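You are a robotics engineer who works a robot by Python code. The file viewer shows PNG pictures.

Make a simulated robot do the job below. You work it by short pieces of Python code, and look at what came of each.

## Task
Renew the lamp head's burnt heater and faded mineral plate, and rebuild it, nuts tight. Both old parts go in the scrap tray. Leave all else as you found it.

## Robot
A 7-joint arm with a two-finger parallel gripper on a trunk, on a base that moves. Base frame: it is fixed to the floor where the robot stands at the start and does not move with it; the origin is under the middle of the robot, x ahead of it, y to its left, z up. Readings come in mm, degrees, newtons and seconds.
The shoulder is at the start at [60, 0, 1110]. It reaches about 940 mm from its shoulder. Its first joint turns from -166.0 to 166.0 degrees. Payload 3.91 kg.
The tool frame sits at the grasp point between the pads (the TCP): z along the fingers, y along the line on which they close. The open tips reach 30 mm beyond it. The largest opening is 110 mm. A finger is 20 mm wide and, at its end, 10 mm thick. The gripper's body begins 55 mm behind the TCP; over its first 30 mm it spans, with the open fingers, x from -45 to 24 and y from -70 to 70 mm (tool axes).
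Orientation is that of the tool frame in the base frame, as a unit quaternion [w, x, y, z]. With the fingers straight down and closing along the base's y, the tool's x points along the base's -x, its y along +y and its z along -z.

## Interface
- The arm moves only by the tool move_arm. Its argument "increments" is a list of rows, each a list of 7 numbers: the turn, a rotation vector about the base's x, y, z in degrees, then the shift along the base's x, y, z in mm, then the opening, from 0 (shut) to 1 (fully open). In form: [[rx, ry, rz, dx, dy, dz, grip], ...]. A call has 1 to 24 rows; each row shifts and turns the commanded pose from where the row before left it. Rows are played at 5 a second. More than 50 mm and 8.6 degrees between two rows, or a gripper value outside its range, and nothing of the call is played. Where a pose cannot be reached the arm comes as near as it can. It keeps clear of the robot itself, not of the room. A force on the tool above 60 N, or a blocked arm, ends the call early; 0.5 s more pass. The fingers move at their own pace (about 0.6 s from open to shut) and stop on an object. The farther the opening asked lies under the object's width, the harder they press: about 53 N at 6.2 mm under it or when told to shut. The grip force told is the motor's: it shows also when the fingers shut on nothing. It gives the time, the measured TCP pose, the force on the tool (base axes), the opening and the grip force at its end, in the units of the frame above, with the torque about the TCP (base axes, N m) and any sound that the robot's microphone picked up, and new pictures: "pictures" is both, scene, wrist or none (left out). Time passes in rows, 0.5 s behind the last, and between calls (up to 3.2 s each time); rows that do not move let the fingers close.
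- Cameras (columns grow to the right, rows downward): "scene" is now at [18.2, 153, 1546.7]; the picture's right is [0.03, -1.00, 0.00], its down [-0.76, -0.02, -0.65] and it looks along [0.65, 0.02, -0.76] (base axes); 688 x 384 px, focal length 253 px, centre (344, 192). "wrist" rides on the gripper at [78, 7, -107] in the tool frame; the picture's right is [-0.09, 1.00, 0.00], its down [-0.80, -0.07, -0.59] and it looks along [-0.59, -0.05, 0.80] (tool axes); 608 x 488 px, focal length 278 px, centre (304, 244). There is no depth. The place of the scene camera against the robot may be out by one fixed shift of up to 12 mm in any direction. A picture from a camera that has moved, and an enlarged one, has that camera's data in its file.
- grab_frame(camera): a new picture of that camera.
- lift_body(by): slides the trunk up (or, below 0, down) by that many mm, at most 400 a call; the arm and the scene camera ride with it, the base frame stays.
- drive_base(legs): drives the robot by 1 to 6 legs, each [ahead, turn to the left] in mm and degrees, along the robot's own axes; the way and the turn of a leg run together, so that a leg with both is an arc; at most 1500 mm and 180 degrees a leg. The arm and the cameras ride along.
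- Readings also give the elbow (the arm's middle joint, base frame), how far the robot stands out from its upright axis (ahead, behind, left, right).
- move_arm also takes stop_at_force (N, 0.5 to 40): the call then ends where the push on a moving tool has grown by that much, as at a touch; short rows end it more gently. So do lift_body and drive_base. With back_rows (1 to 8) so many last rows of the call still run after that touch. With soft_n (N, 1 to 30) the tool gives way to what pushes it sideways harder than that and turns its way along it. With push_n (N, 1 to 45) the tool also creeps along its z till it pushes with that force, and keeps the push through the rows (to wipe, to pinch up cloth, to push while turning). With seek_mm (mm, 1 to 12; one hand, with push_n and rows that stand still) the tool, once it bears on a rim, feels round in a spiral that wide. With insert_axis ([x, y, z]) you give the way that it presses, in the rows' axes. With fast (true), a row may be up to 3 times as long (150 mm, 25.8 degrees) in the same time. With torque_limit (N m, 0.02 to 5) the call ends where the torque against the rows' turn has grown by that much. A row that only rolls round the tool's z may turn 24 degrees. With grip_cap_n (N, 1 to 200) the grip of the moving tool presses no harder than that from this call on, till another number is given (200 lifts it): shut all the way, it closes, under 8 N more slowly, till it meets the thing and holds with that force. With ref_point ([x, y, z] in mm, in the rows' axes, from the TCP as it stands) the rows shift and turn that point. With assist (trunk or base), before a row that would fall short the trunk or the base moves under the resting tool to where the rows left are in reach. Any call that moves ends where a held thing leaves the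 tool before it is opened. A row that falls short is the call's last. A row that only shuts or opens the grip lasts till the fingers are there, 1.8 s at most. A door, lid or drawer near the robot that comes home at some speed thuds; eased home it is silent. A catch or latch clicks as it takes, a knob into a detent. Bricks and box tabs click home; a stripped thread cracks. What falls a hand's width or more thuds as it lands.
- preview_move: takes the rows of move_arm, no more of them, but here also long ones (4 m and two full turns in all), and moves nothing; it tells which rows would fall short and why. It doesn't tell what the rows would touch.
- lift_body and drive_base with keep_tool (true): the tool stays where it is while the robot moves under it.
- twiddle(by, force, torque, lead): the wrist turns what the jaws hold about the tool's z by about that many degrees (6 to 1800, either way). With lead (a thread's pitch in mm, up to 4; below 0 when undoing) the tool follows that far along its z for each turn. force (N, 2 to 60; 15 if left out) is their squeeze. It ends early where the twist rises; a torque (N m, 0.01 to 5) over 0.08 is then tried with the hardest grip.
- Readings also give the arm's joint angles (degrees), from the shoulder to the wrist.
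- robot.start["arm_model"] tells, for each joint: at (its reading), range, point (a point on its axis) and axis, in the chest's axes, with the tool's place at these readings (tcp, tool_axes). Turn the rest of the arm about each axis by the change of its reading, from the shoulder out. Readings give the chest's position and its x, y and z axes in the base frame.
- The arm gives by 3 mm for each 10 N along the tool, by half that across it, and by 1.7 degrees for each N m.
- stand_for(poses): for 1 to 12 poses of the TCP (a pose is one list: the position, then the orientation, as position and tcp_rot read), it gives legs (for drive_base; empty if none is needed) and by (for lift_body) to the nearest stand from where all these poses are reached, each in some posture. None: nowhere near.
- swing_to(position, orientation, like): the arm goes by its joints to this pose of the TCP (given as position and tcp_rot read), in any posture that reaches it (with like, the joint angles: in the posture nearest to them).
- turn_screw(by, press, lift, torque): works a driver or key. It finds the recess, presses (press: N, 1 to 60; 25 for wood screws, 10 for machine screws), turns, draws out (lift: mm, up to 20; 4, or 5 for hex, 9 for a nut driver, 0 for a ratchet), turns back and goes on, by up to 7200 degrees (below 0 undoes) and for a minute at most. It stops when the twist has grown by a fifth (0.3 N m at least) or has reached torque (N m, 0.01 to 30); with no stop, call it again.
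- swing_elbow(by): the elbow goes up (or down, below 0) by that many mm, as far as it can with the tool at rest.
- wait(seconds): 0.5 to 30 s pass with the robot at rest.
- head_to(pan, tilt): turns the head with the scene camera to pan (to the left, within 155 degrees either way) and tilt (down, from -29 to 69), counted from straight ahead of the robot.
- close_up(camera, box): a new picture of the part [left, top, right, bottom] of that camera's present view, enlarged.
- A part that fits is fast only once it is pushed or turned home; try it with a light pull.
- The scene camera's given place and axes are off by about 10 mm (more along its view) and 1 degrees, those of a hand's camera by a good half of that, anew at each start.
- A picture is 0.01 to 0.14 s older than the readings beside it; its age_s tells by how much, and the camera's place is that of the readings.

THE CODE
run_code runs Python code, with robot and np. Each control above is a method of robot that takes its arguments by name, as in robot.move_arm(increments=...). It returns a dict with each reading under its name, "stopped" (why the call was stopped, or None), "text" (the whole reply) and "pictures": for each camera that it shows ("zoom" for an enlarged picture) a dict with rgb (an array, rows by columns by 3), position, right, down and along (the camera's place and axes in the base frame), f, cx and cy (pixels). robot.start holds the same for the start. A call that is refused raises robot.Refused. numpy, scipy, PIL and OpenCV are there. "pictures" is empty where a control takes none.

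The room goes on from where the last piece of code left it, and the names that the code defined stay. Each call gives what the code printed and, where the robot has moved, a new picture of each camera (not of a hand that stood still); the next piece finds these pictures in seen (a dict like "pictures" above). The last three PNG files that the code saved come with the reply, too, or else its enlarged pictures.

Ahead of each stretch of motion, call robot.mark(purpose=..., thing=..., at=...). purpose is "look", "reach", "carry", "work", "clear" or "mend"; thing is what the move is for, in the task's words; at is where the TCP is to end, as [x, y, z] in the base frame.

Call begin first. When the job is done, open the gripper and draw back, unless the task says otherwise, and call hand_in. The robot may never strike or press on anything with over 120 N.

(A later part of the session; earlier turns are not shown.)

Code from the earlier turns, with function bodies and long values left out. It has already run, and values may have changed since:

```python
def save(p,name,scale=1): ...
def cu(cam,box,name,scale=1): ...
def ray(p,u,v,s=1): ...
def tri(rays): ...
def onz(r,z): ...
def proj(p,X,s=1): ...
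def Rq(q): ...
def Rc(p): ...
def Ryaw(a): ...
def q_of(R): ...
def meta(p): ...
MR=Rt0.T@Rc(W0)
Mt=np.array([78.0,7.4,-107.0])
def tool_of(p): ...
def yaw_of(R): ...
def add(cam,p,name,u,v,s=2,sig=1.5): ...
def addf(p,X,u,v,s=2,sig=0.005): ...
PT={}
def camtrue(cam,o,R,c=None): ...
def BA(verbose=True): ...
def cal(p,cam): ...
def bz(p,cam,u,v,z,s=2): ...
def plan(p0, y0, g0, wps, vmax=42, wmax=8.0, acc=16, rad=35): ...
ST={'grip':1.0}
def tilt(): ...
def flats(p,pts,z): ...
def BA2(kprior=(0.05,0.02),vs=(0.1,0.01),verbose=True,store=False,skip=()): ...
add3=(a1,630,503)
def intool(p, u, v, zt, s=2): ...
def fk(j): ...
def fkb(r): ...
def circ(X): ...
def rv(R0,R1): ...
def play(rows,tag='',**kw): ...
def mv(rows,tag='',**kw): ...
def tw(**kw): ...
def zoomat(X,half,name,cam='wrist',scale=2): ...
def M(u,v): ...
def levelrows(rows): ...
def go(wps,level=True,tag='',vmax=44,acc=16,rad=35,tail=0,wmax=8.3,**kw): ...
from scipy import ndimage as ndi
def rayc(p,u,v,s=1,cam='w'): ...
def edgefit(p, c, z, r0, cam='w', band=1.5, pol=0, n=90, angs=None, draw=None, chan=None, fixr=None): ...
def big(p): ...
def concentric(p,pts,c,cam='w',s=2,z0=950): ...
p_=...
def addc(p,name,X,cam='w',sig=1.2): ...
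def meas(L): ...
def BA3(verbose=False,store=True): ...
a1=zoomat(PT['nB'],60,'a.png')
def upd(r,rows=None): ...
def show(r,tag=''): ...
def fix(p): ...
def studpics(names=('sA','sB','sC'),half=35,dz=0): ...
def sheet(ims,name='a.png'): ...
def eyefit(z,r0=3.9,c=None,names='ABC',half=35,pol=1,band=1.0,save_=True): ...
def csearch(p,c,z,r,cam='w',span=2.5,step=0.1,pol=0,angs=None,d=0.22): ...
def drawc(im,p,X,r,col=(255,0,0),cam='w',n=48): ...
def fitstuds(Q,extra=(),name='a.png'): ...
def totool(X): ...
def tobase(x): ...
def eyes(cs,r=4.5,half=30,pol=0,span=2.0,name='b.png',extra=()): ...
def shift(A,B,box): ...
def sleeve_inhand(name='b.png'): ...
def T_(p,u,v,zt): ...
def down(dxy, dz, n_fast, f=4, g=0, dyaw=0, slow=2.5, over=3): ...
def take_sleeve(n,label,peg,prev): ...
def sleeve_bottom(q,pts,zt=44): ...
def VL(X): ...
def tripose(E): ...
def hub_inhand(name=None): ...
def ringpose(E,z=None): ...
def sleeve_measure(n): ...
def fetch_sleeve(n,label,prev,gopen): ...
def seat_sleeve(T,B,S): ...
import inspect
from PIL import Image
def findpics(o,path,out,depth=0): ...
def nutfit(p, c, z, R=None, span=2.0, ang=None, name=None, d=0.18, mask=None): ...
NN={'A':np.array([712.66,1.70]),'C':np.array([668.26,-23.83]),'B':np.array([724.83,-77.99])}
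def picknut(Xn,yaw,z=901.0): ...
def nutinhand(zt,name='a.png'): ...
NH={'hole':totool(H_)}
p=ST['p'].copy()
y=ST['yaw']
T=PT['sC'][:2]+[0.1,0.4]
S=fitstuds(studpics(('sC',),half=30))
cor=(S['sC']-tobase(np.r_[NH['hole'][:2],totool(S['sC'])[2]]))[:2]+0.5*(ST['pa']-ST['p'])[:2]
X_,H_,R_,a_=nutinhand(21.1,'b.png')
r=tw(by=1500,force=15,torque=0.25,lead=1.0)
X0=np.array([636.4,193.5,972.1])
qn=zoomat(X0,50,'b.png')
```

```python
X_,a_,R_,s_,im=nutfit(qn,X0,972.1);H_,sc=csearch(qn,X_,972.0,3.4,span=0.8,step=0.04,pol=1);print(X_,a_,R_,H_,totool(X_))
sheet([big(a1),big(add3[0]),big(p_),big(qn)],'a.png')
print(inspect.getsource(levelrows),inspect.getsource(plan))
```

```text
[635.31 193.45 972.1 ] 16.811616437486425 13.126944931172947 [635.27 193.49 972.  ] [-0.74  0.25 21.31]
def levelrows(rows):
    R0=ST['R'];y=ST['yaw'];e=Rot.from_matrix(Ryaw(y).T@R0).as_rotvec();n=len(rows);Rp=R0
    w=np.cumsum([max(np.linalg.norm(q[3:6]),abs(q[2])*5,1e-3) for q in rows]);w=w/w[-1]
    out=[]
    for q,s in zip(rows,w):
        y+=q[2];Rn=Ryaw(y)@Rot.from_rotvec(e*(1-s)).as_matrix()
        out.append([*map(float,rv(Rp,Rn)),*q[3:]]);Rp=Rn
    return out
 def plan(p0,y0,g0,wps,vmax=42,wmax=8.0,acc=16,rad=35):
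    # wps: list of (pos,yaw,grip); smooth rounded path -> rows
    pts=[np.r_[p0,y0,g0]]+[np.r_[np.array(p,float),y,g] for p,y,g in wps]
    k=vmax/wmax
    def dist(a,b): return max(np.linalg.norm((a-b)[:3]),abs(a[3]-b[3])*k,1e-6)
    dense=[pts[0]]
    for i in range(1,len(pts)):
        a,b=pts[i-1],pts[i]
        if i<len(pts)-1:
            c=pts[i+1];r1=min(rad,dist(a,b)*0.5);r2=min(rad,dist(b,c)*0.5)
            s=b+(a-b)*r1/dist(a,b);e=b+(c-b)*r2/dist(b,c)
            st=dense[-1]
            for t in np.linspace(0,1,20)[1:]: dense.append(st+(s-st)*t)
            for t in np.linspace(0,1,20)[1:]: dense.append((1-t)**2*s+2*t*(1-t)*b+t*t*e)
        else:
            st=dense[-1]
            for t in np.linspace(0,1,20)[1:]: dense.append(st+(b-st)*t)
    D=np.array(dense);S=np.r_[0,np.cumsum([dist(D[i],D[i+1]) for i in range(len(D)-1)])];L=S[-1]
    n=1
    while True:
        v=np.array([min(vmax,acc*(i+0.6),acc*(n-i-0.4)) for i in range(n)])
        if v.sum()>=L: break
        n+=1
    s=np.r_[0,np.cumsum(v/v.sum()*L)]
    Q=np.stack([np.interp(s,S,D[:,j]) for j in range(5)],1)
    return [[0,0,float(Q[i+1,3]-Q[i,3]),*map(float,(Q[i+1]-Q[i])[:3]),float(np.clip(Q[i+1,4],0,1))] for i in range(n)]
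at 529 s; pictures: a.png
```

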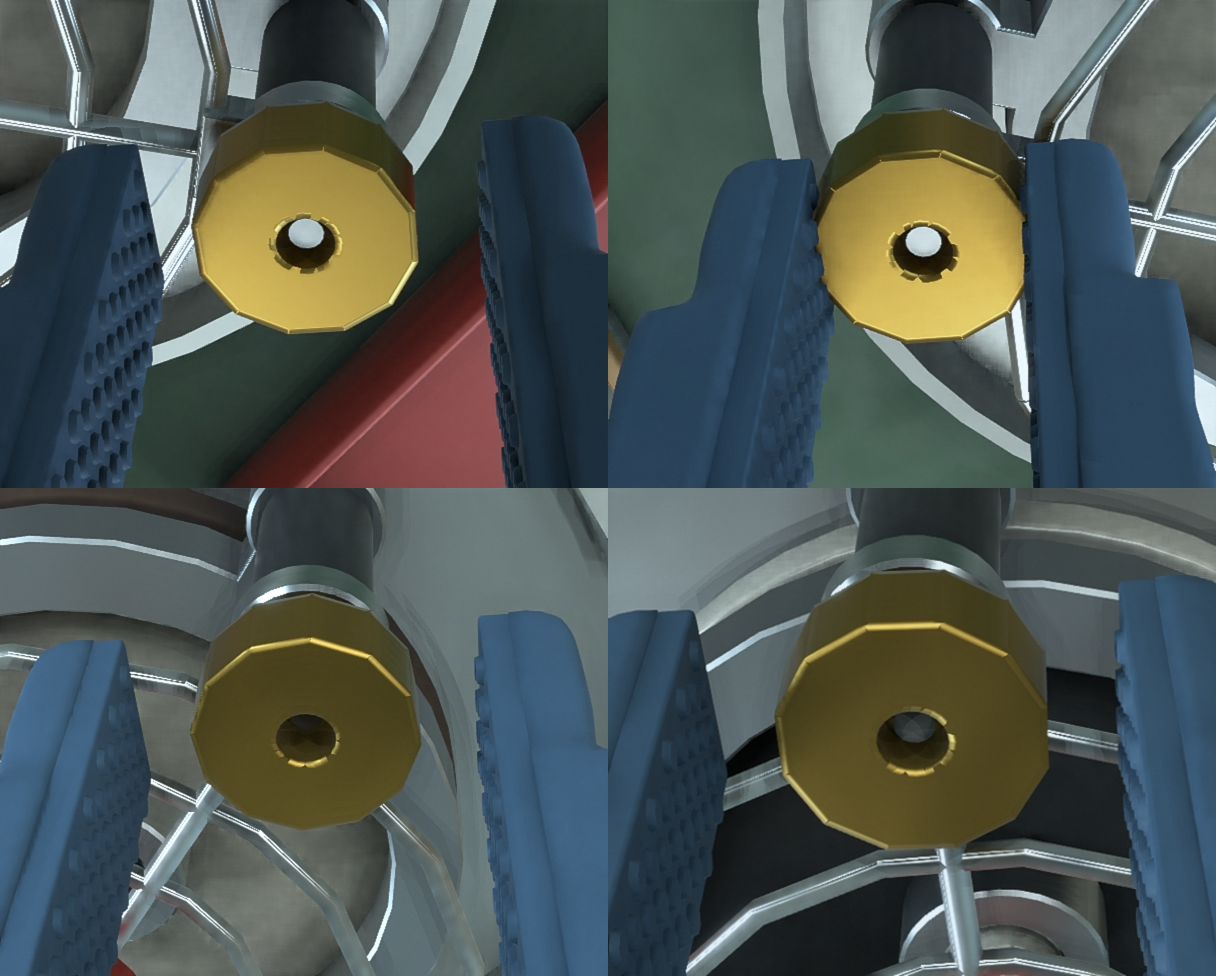

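```python
r=tw(by=720,force=15,torque=0.25,lead=1.0)
print(r['text'])
X0=np.array([636.0,193.5,972.1]);qn=zoomat(X0,50,'b.png')
```

```text
p [637.36 194.35 993.65] act [ 0. -0.  0.] yaw -175.92 tilt [-1.01  0.13] actrot [ 0. -0. -0.] | F [0.15, -0.25, 0.11] T [-0.02, 0.02, 0.02] w 38.0 gf 0.0 t 580.3
     dev [ 0.41 -0.34  0.11] j [-43.5, 38.7, -41.5, 102.4, 33.4, 51.3, 169.6] elb [341.4, 196.8, 1392.6] 51.0 stop: None
     ['fingers rolled: 720.0', 'strokes: 5']
clock: 580.3
position: [637.3, 194.0, 993.9]
tcp_rot: [-0.009, 0.999, 0.035, 0.001]
force: [0.4, 0.2, -0.4]
mean force: [0.15, -0.25, 0.11]
ft_torque: [-0.02, 0.02, 0.02]
gripper_width: 38.0
grasp_force: 0.0
joint angles: [-43.5, 38.7, -41.5, 102.4, 33.4, 51.3, 169.6]
elbow: [341.4, 196.8, 1392.6]
trunk travel left (down, up): [-559.0, 51.0]
robot x, y, heading: [99.3, 1.9, 6.9]
stands out: [660.0, 257.0, 258.0, 258.0]
chest position: [99.4, 6.8, 1113.9]
chest axes: [[0.9925, 0.1222, -0.0001], [-0.1222, 0.9925, -0.0002], [0.0, 0.0002, 1.0]]
head pan, tilt: [1.8, 49.7]
fingers rolled: 720.0
strokes: 5
at 580 s; pictures: scene, wrist, b.png
```

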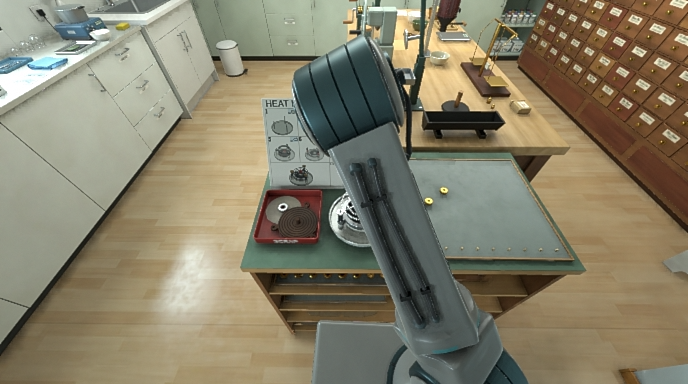

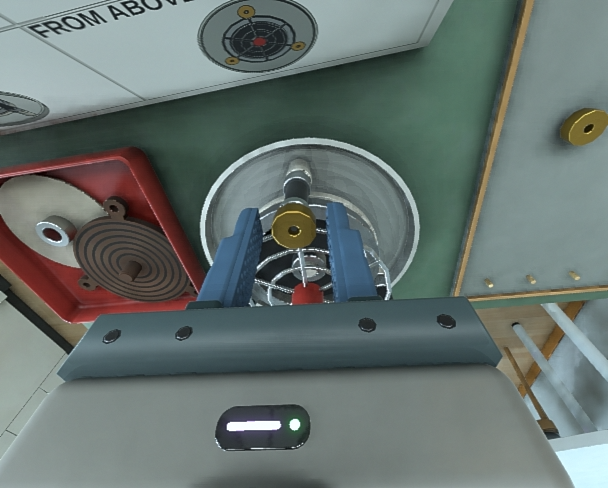

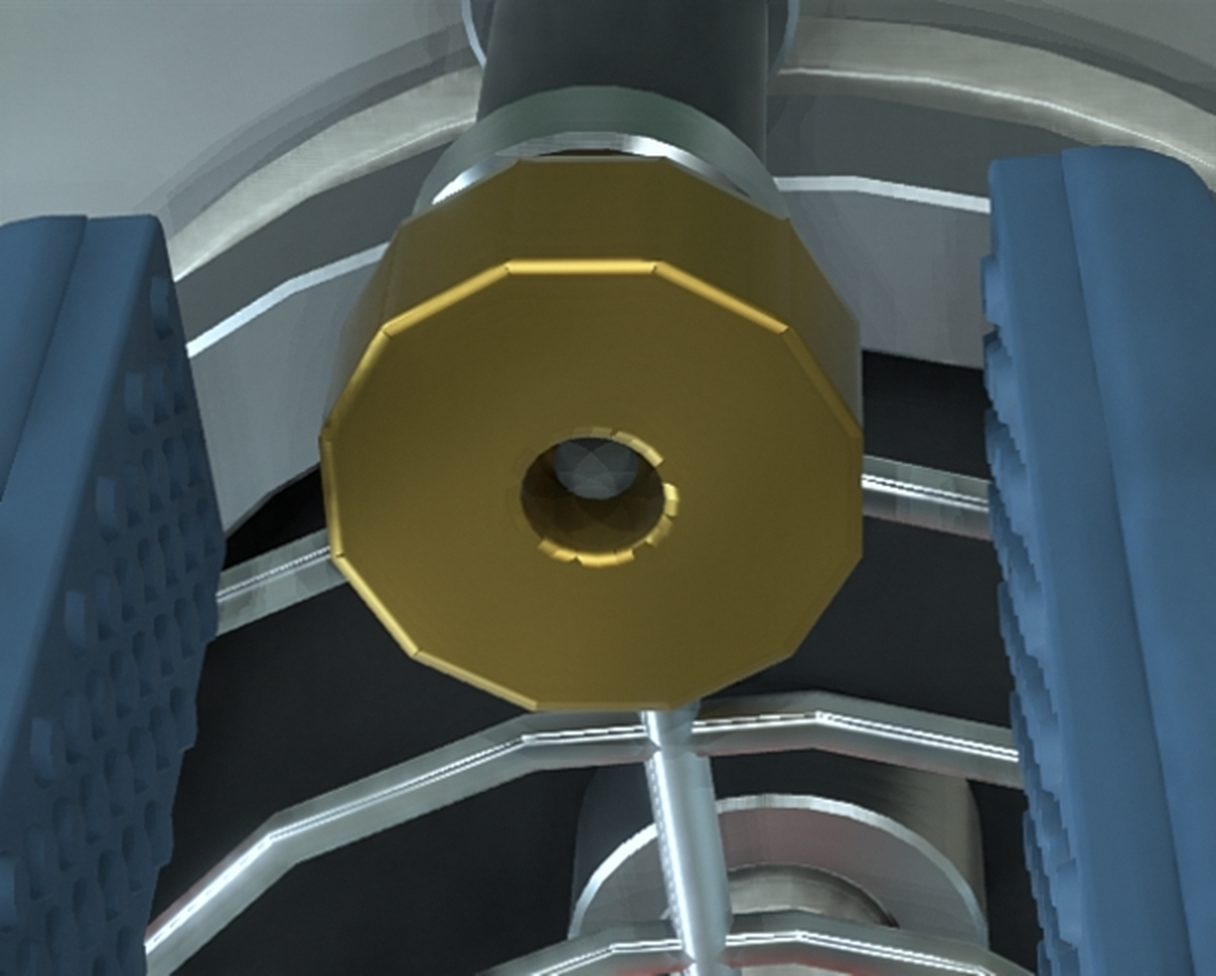

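```python
X_,a_,R_,s_,im=nutfit(qn,X0,972.1);H_,sc=csearch(qn,X_,972.0,3.4,span=0.8,step=0.04,pol=1);print(X_,a_,R_,H_,totool(X_))
print([j['range'] for j in robot.start['arm_model']['joints']] if 'joints' in robot.start['arm_model'] else robot.start['arm_model'])
qz=zoomat(H_,14,'a.png')
def tipdepth(p,H,name=None):
    # depth of the stud's tip under the hole's rim, from the tip's offset along the view
    q=cal(p,'w');best=[]
    g=ndi.gaussian_filter(p['rgb'].astype(float)[:,:,2],0.8)
    v=H-q['position'];v2=-v[:2]/np.linalg.norm(v[:2]);a0=np.arctan2(v2[1],v2[0])+np.pi
    a=a0+np.radians(np.arange(-100,101,10))
    for dz in np.arange(0,5,0.05):
        def samp(rr):
            X=np.c_[H[0]+rr*np.cos(a),H[1]+rr*np.sin(a),np.full(len(a),H[2]-dz)]-q['position'];zz=X@q['along']
            return ndi.map_coordinates(g,[q['cy']+q['f']*(X@q['down'])/zz-0.5,q['cx']+q['f']*(X@q['right'])/zz-0.5],order=1)
        best.append((np.log1p(np.maximum(samp(1.8)-samp(2.1),0)/2).mean(),dz))
    return max(best)
print('now',tipdepth(qn,H_))
for nm,o,c in (('a1',a1,PT['sB']),('add3',add3[0],PT['sA'])):
    Xo,ao,Ro,so,im=nutfit(o,c,972.1,span=3);Ho,sc=csearch(o,Xo,972.0,3.4,span=0.8,step=0.04,pol=1);print(nm,Xo,Ho,Ro,tipdepth(o,Ho))
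```

```text
[635.53 194.21 972.1 ] 16.622598994897228 13.154938313954297 [635.49 194.25 972.  ] [-1.92  0.38 21.54]
{'at': [17.56, 10.13, -16.18, 111.26, 3.28, 59.04, -35.2], 'range': [[-164.0, 164.0], [-84.0, 118.0], [-147.0, 147.0], [2.0, 147.0], [-164.0, 164.0], [-115.0, 115.0], [-172.0, 172.0]], 'point': [[60.0, 0.0, -159.9], [60.0, 0.0, 0.1], [79.1, -6.1, 112.3], [154.6, -41.0, 367.8], [250.2, -105.8, 342.5], [417.0, -223.4, 220.1], [417.0, -223.4, 150.1]], 'axis': [[0.0, 0.0, -1.0], [0.3018, 0.9534, 0.0], [0.1677, -0.0531, 0.9844], [0.5513, 0.8328, -0.049], [0.7008, -0.4942, -0.5144], [0.5764, 0.8172, 0.0001], [0.0001, 0.0001, -1.0]], 'slides': [False, False, False, False, False, False, False], 'tcp': [417.0, -223.4, 15.1], 'tool_axes': [[-1.0, -0.0001, -0.0001], [-0.0001, 1.0, 0.0001], [0.0001, 0.0001, -1.0]]}
now (np.float64(2.858409415607559), np.float64(2.6500000000000004))
a1 [518.97 244.55 972.1 ] [519.17 244.43 972.  ] 12.778447143764911 (np.float64(4.118341116781067), np.float64(1.85))
add3 [534.43 117.74 972.1 ] [534.63 117.78 972.  ] 12.845321455991087 (np.float64(4.284741062176248), np.float64(1.55))
at 580 s; pictures: a.png
```

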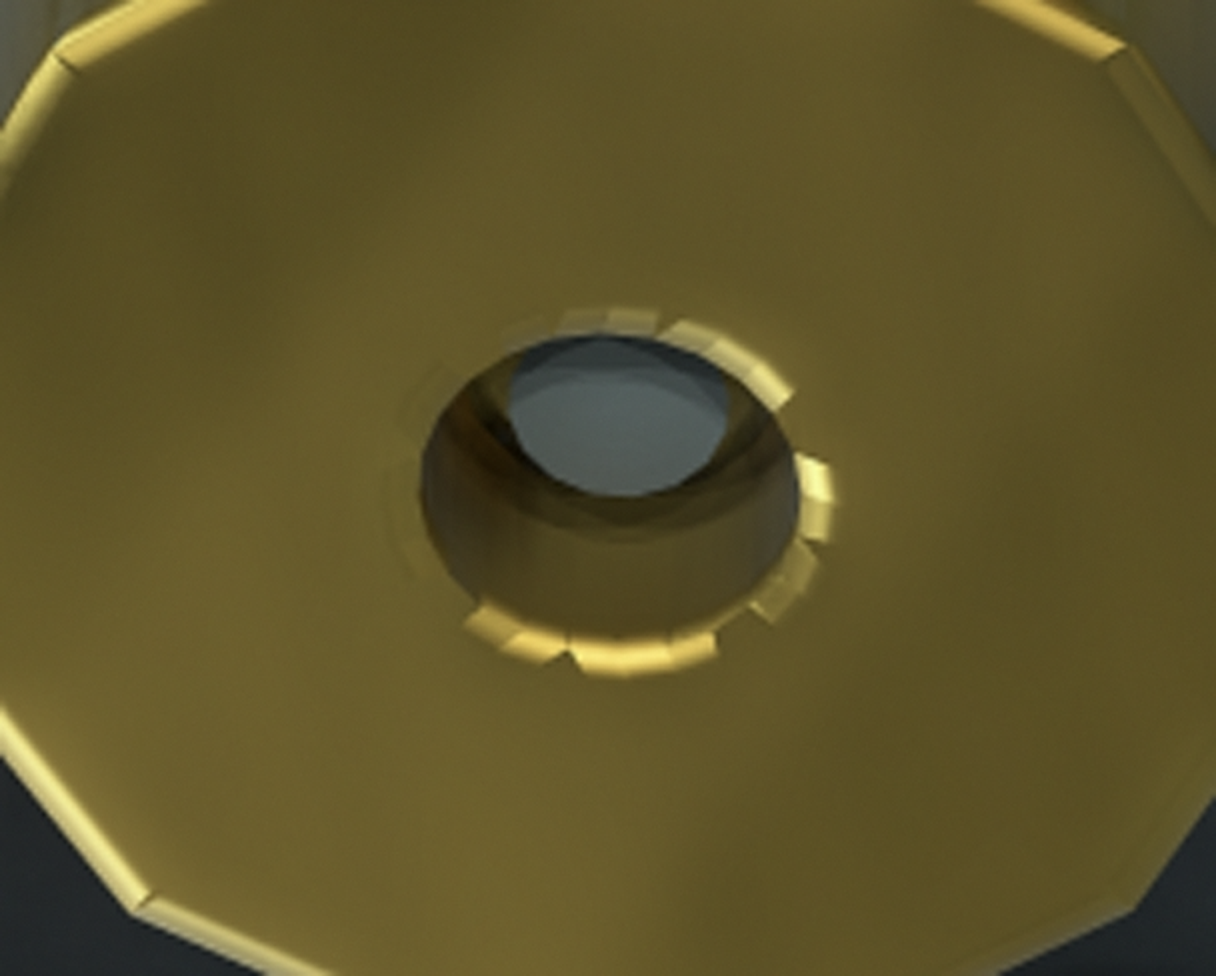

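```python
QC1=qn;HC1=H_.copy()
def rollback(T,yaw,g=38,tail=0):
    # first row levels and centres, the rest roll round the tool's z
    d=np.array(T,float)-ST['p'];dy=yaw-ST['yaw'];s=np.sign(dy);y1=s*min(7,abs(dy))
    rows=[[*map(float,rv(ST['R'],Ryaw(ST['yaw']+y1))),*map(float,d),g/110]]
    left=dy-y1;n=int(np.ceil(abs(left)/23.5))
    if n:
        w=np.ones(n+1);w[-1]=0.45;w[0]=0.75;w=w/w.sum()
        if abs(left)*w.max()>23.8: w=np.ones(n+1)/(n+1)
        rows+=[[0,0,float(left*k),0,0,0,g/110] for k in w]
    return rows+[[0,0,0,0,0,0,g/110]]*tail
rows=rollback([636.3,193.7,993.6],61.7)
print(np.round(rows,2));print(robot.preview_move(increments=rows)['text'])
```

```text
[[-1.01  0.07  7.   -1.06 -0.65 -0.05  0.35]
 [ 0.    0.   16.96  0.    0.    0.    0.35]
 [ 0.    0.   22.61  0.    0.    0.    0.35]
 [ 0.    0.   22.61  0.    0.    0.    0.35]
 [ 0.    0.   22.61  0.    0.    0.    0.35]
 [ 0.    0.   22.61  0.    0.    0.    0.35]
 [ 0.    0.   22.61  0.    0.    0.    0.35]
 [ 0.    0.   22.61  0.    0.    0.    0.35]
 [ 0.    0.   22.61  0.    0.    0.    0.35]
 [ 0.    0.   22.61  0.    0.    0.    0.35]
 [ 0.    0.   22.61  0.    0.    0.    0.35]
 [ 0.    0.   10.17  0.    0.    0.    0.35]]
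every row is in reach
at 580 s; pictures: scene, wrist
```

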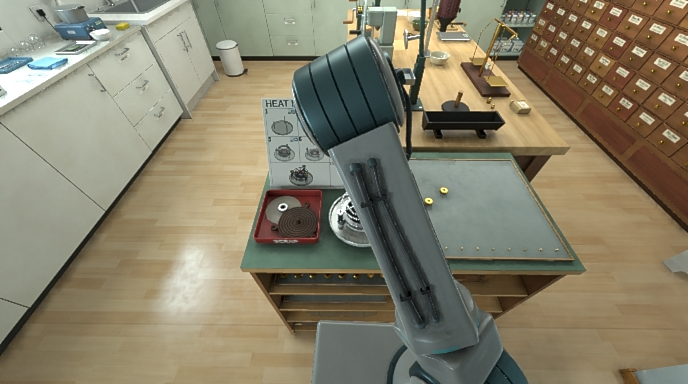

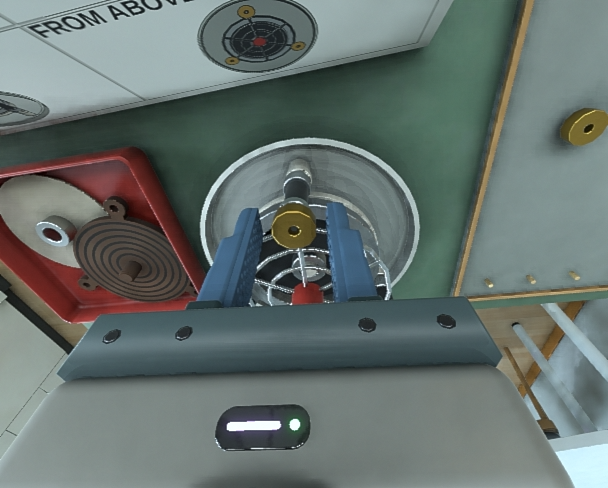

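```python
robot.mark(purpose='work',thing='first brass nut',at=[636.3,193.7,993.6])
r=play(rows)
def nutlook(c,z=972.1,name='a.png',half=50):
    X0=np.r_[c[:2],z];qn=zoomat(X0,half,None)
    X_,a_,R_,s_,im=nutfit(qn,X0,z);H_,sc=csearch(qn,X_,z-0.1,3.4,span=0.8,step=0.04,pol=1)
    qz=zoomat(H_,50/2,None);H2,sc=csearch(qz,H_,z-0.1,3.4,span=0.4,step=0.02,pol=1,d=0.12)
    print(X_,'corner %.1f R %.2f'%(a_,R_),'hole',H2,'tool',totool(H2),'tip depth',np.round(tipdepth(qz,H2),2))
    Image.fromarray(im).save(name);return qn,qz,H2,a_
qn,qz,H_,a_=nutlook([636.3,193.7]);save(qz,'b.png',2)
cu('scene',[345,165,385,200],'c.png',2)
```

```text
p [636.34 193.49 993.5 ] act [ 0.02 -0.11 -0.05] yaw 61.67 tilt [-0.03  0.16] actrot [ 0.02 -0.11 -0.02] | F [0.0, -0.3, -0.4] T [0.02, 0.0, -0.02] w 38.0 gf 0.0 t 583.1
     dev [ 0.08 -0.42 -0.19] j [-4.2, 32.4, 12.4, 102.6, -9.3, 45.7, -33.4] elb [387.9, 66.6, 1414.9] 51.0 stop: None
[636.37 194.98 972.1 ] corner 15.6 R 12.90 hole [636.71 195.   972.  ] tool [-1.52  0.54 21.45] tip depth [3.99 2.9 ]
at 583 s; pictures: scene, wrist, a.png, b.png, c.png
```

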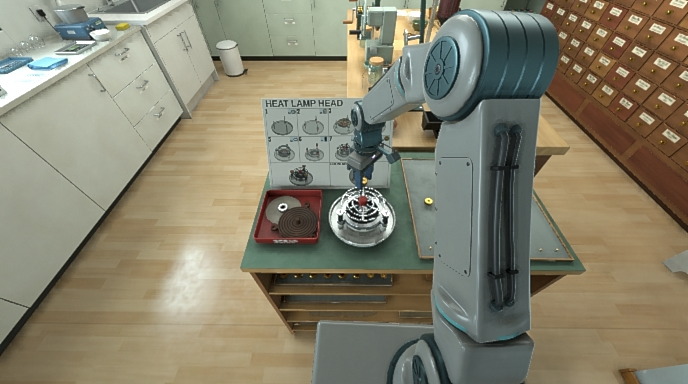

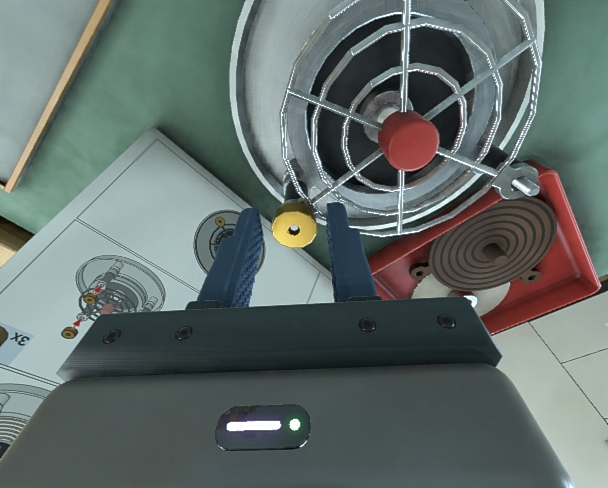

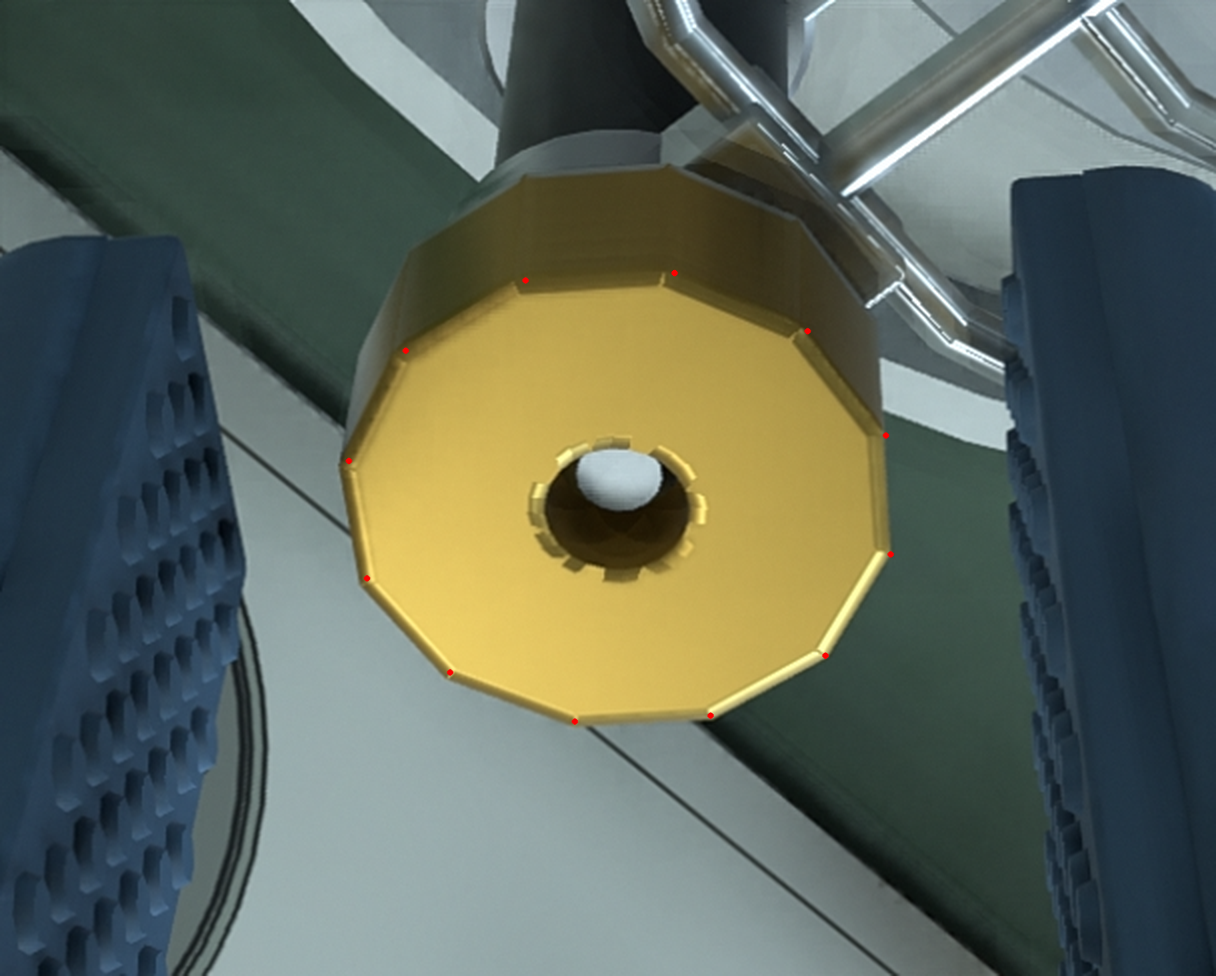

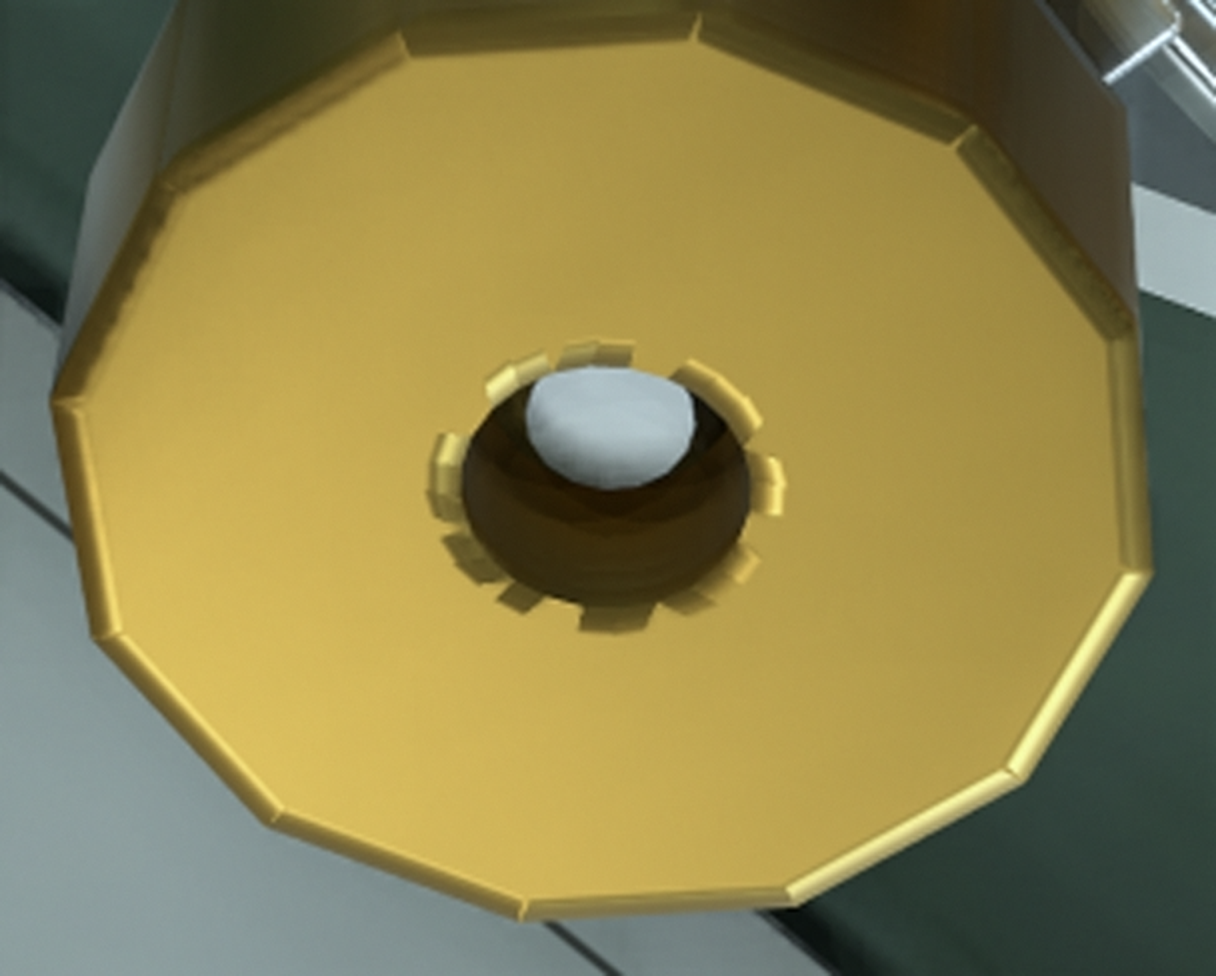

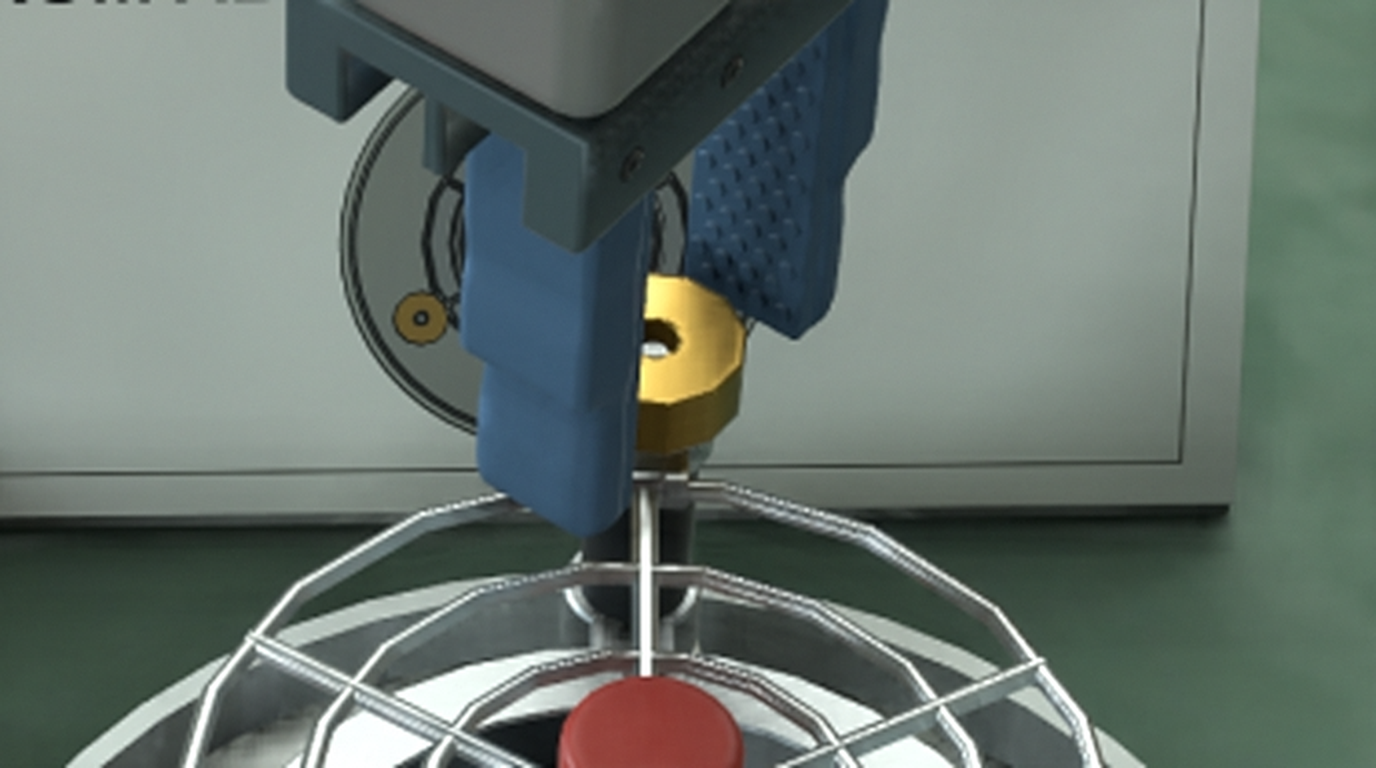

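```python
QC2=(qn,qz,H_.copy())
r=mv([[0,0,-0.6,0.05,0.9,0,32],[0,0,0,0,0,0,0]],grip_cap_n=45)
r=mv([[0,0,-6,0,0,-0.02,0]]*10+[[0,0,0,0,0,0,0]]*2,torque_limit=0.2)
print(r['text'])
qn,qz,H_,a_=nutlook([636.4,194.4],z=973.1)
```

```text
p [636.28 194.06 993.32] act [-0.1  -0.3  -0.16] yaw 61.08 tilt [-0.03  0.2 ] actrot [-0.01 -0.06  0.02] | F [-0.5, -0.8, 0.6] T [-0.01, -0.04, 0.02] w 23.7 gf 41.9 t 583.9
     dev [-0.3  -0.9  -0.49] j [-4.4, 32.4, 12.2, 102.6, -9.2, 45.7, -32.9] elb [389.8, 66.6, 1416.5] 51.0 stop: None
 p [636.5  193.92 993.13] act [ 0.22 -0.14  0.01] yaw 37.15 tilt [-0.04  0.17] actrot [ 0. -0.  0.] | F [0.9, 0.1, 0.6] T [0.05, -0.03, -0.24] w 21.9 gf 41.2 t 585.8
     dev [ 0.64 -0.4   0.02] j [-8.8, 32.1, 6.4, 102.4, -4.8, 45.6, -12.5] elb [383.5, 81.4, 1414.4] 51.0 stop: stopped in row 6: the torque grew by the amount asked; the commanded pose is now the measured one
clock: 585.8
position: [636.9, 194.0, 992.5]
tcp_rot: [0.001, -0.319, 0.948, 0.0]
force: [0.9, 0.1, 0.6]
ft_torque: [0.05, -0.03, -0.24]
gripper_width: 21.9
grasp_force: 41.2
joint angles: [-8.8, 32.1, 6.4, 102.4, -4.8, 45.6, -12.5]
elbow: [383.5, 81.4, 1414.4]
joints allow a turn about the tool's z of: [240.0, -200.0]
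trunk travel left (down, up): [-559.0, 51.0]
robot x, y, heading: [99.3, 1.9, 6.9]
stands out: [611.0, 257.0, 258.0, 258.0]
chest position: [99.4, 6.8, 1114.1]
chest axes: [[0.9925, 0.122, -0.0001], [-0.122, 0.9925, -0.0001], [0.0001, 0.0001, 1.0]]
head pan, tilt: [1.8, 49.7]
stopped in row 6: the torque grew by the amount asked; the commanded pose is now the measured one
[636.03 193.8  973.1 ] corner 12.2 R 12.88 hole [636.55 193.86 973.  ] tool [ 0.15  0.19 20.13] tip depth [4.28 2.9 ]
at 586 s; pictures: scene, wrist, a.png
```

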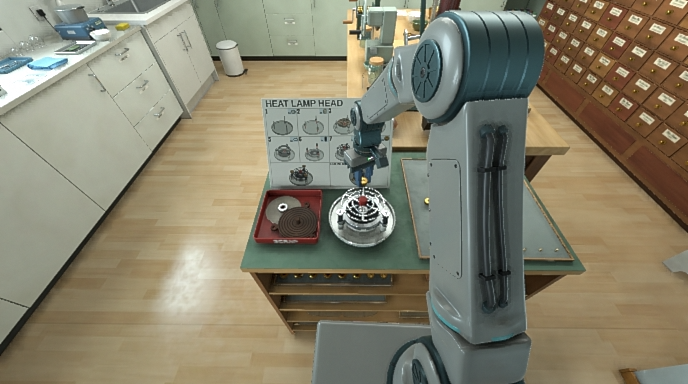

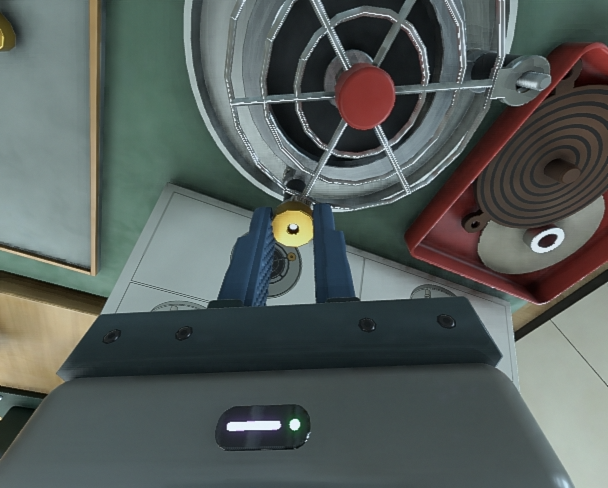

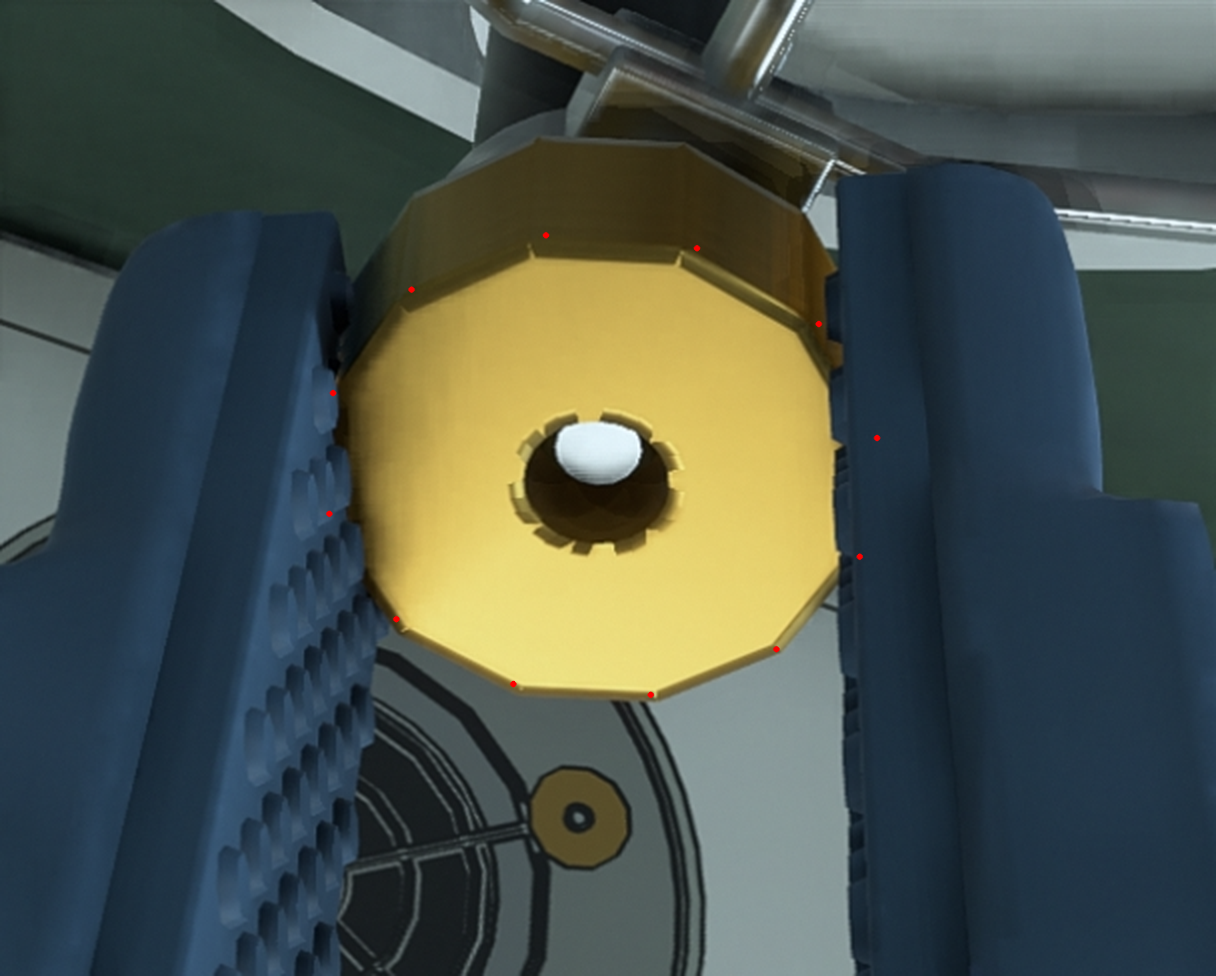

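```python
def relang(name=None):
    # nut's angle from its far (unhidden) flats
    X0=tobase(np.array([0,0.2,20.3]));qn=zoomat(X0,50,name)
    H_,sc=csearch(qn,X0,X0[2],3.4,span=1.5,step=0.05,pol=1)
    q=cal(qn,'w');g=ndi.gaussian_filter(qn['rgb'].astype(float)@np.array([1,0.5,-1.0]),0.8)
    fw=np.radians(ST['yaw']);best=[]
    for a in np.arange(0,30,0.25):
      for ap in np.arange(12.2,12.9,0.05):
        an=np.radians(a+15+30*np.arange(12));an=an[np.cos(an-fw)>np.cos(np.radians(47))];n=np.c_[np.cos(an),np.sin(an)];tt=np.c_[-n[:,1],n[:,0]];t=np.linspace(-2.8,2.8,9)
        def samp(e):
            X=H_[:2]+(ap+e)*n[:,None,:]+t[None,:,None]*tt[:,None,:];X=np.concatenate([X,np.full((len(an),9,1),X0[2])],2)-q['position'];zz=X@q['along']
            return ndi.map_coordinates(g,[q['cy']+q['f']*(X@q['down'])/zz-0.5,q['cx']+q['f']*(X@q['right'])/zz-0.5],order=1)
        best.append(((samp(-.12)-samp(.12)).mean(),a,ap))
    s,a,ap=max(best);rel=(a-(ST['yaw']+75)+15)%30-15
    print('nut corner %.1f, against the hand %.1f, apothem %.2f, tip depth %.2f'%(a,rel,ap,tipdepth(qn,H_)[1]));return a,rel
relang()
r=mv([[0,0,-3,0,0,0,0],[0,0,-3,0,0,0,0],[0,0,-2,0,0,0,0]]+[[0,0,0,0,0,0,0]]*2,torque_limit=0.5)
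relang('a.png')
```

```text
nut corner 14.5, against the hand -7.7, apothem 12.40, tip depth 2.30
 p [636.74 194.04 993.06] act [ 0.32  0.15 -0.1 ] yaw 29.76 tilt [-0.02  0.16] actrot [0.   0.01 0.44] | F [0.04, -1.33, 0.43] T [-0.04, 0.01, 0.3] w 22.0 gf 42.0 t 587.7
     dev [ 0.84  0.41 -0.26] j [-10.1, 32.1, 4.8, 102.3, -3.6, 45.6, -6.6] elb [381.0, 85.5, 1414.5] 51.0 stop: None
nut corner 8.8, against the hand -6.0, apothem 12.40, tip depth 2.25
at 588 s; pictures: scene, wrist, a.png
```

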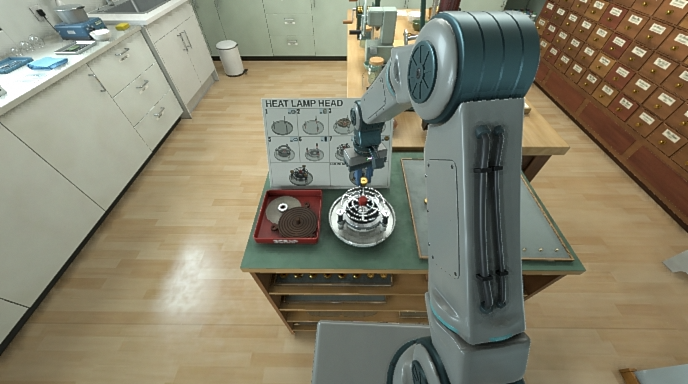

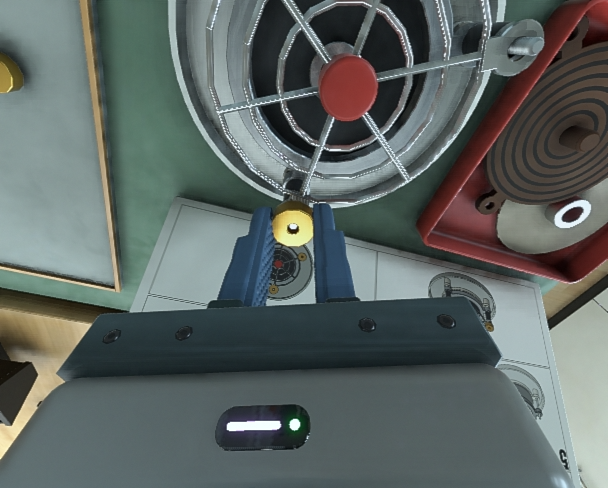

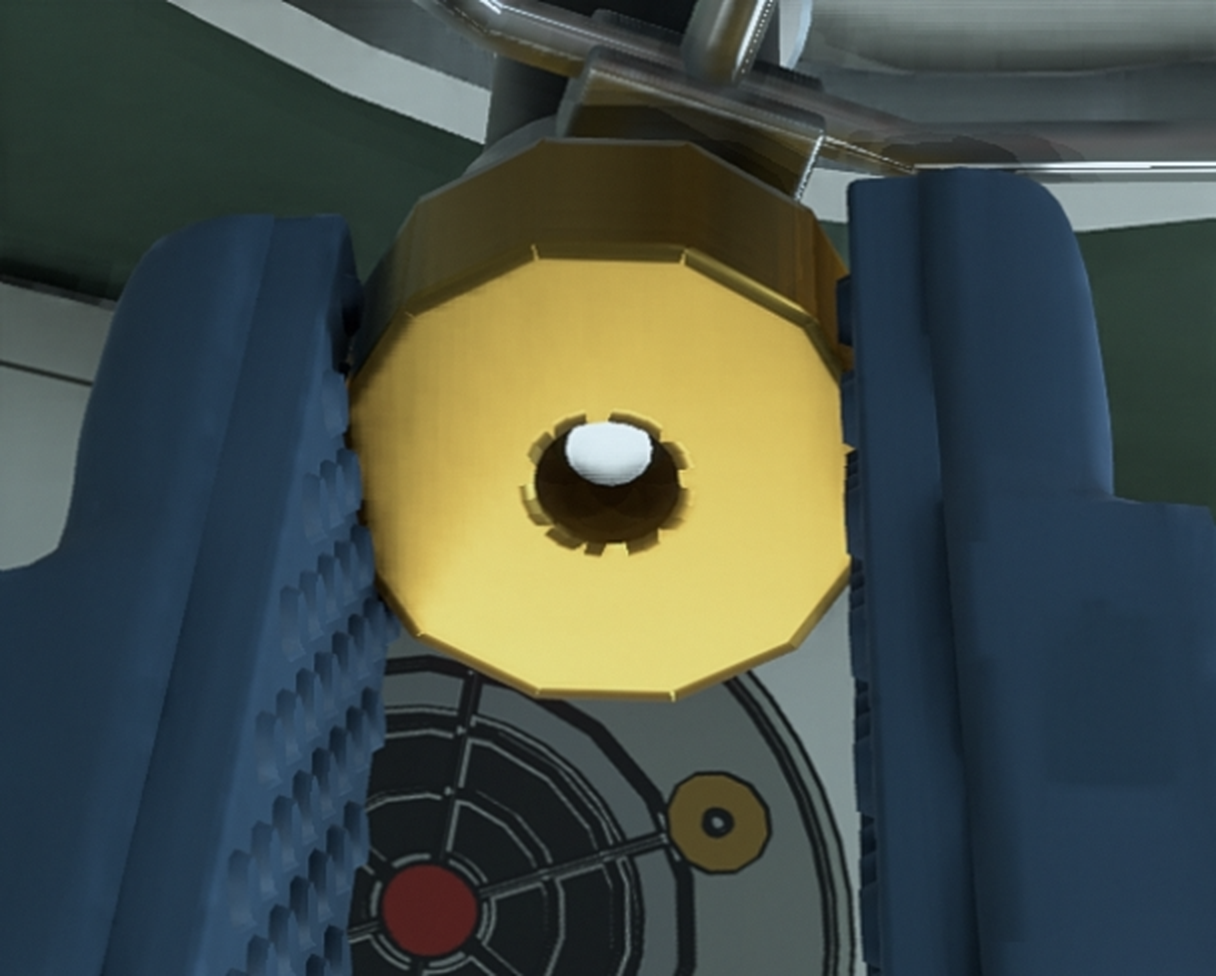

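```python
VB=[zoomat(PT['sB']-[0,0,8],35,'a.png')]
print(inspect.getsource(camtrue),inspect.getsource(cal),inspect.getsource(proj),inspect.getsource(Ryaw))
o_,Rc_=camtrue('w',Mt,MR)[:2];print(o_,Rc_)
pw=cal(fix(ST['W']),'w');Ra=ST['Ra'];pa=ST['pa']
ct={k:Ra.T@pw[k] for k in ('right','down','along')};ct['position']=Ra.T@(pw['position']-pa)
def virt(p,yaw):
    R=Ryaw(yaw);q={k:R@ct[k] for k in ('right','down','along')};q['position']=np.array(p)+R@ct['position'];q.update(f=pw['f'],cx=pw['cx'],cy=pw['cy']);return q
for z in (922,940,960):
  for yw in (36,40,44,48,52,57.8):
    q=virt([*NN['C'],z],yw)
    print(z,yw,[np.round(proj(q,np.array([636.4,194,h]))) for h in (975,958,922,890)])
```

```text
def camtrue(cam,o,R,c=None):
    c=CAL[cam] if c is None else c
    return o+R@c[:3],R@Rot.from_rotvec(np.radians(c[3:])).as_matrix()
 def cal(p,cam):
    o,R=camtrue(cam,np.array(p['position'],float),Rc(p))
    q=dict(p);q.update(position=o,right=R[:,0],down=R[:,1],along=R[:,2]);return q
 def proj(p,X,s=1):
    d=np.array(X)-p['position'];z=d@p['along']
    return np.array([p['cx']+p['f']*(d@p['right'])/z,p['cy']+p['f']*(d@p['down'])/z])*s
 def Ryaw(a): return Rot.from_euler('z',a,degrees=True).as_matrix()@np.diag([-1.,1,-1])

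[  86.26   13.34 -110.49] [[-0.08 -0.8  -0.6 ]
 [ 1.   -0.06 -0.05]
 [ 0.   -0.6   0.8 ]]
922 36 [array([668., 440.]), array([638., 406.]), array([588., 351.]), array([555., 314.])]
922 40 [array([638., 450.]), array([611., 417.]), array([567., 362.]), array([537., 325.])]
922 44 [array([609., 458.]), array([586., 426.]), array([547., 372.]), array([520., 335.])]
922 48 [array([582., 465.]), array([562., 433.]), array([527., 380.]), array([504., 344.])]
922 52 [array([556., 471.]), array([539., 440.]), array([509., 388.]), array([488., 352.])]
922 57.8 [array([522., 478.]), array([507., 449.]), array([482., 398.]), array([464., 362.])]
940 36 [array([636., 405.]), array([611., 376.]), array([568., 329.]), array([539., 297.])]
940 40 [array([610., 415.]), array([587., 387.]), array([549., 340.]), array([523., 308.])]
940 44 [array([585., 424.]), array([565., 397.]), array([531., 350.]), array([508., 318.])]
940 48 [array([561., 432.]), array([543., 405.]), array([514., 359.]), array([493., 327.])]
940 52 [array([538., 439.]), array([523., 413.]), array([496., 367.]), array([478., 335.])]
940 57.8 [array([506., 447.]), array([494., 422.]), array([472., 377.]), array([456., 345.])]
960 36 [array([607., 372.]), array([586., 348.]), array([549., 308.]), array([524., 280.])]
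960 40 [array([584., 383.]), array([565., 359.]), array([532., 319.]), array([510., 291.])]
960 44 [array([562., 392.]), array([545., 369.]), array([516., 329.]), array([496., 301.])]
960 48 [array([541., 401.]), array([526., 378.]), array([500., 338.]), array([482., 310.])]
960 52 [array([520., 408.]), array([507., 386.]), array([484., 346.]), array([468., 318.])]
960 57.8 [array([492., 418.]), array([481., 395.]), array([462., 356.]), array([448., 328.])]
at 588 s; pictures: a.png
```

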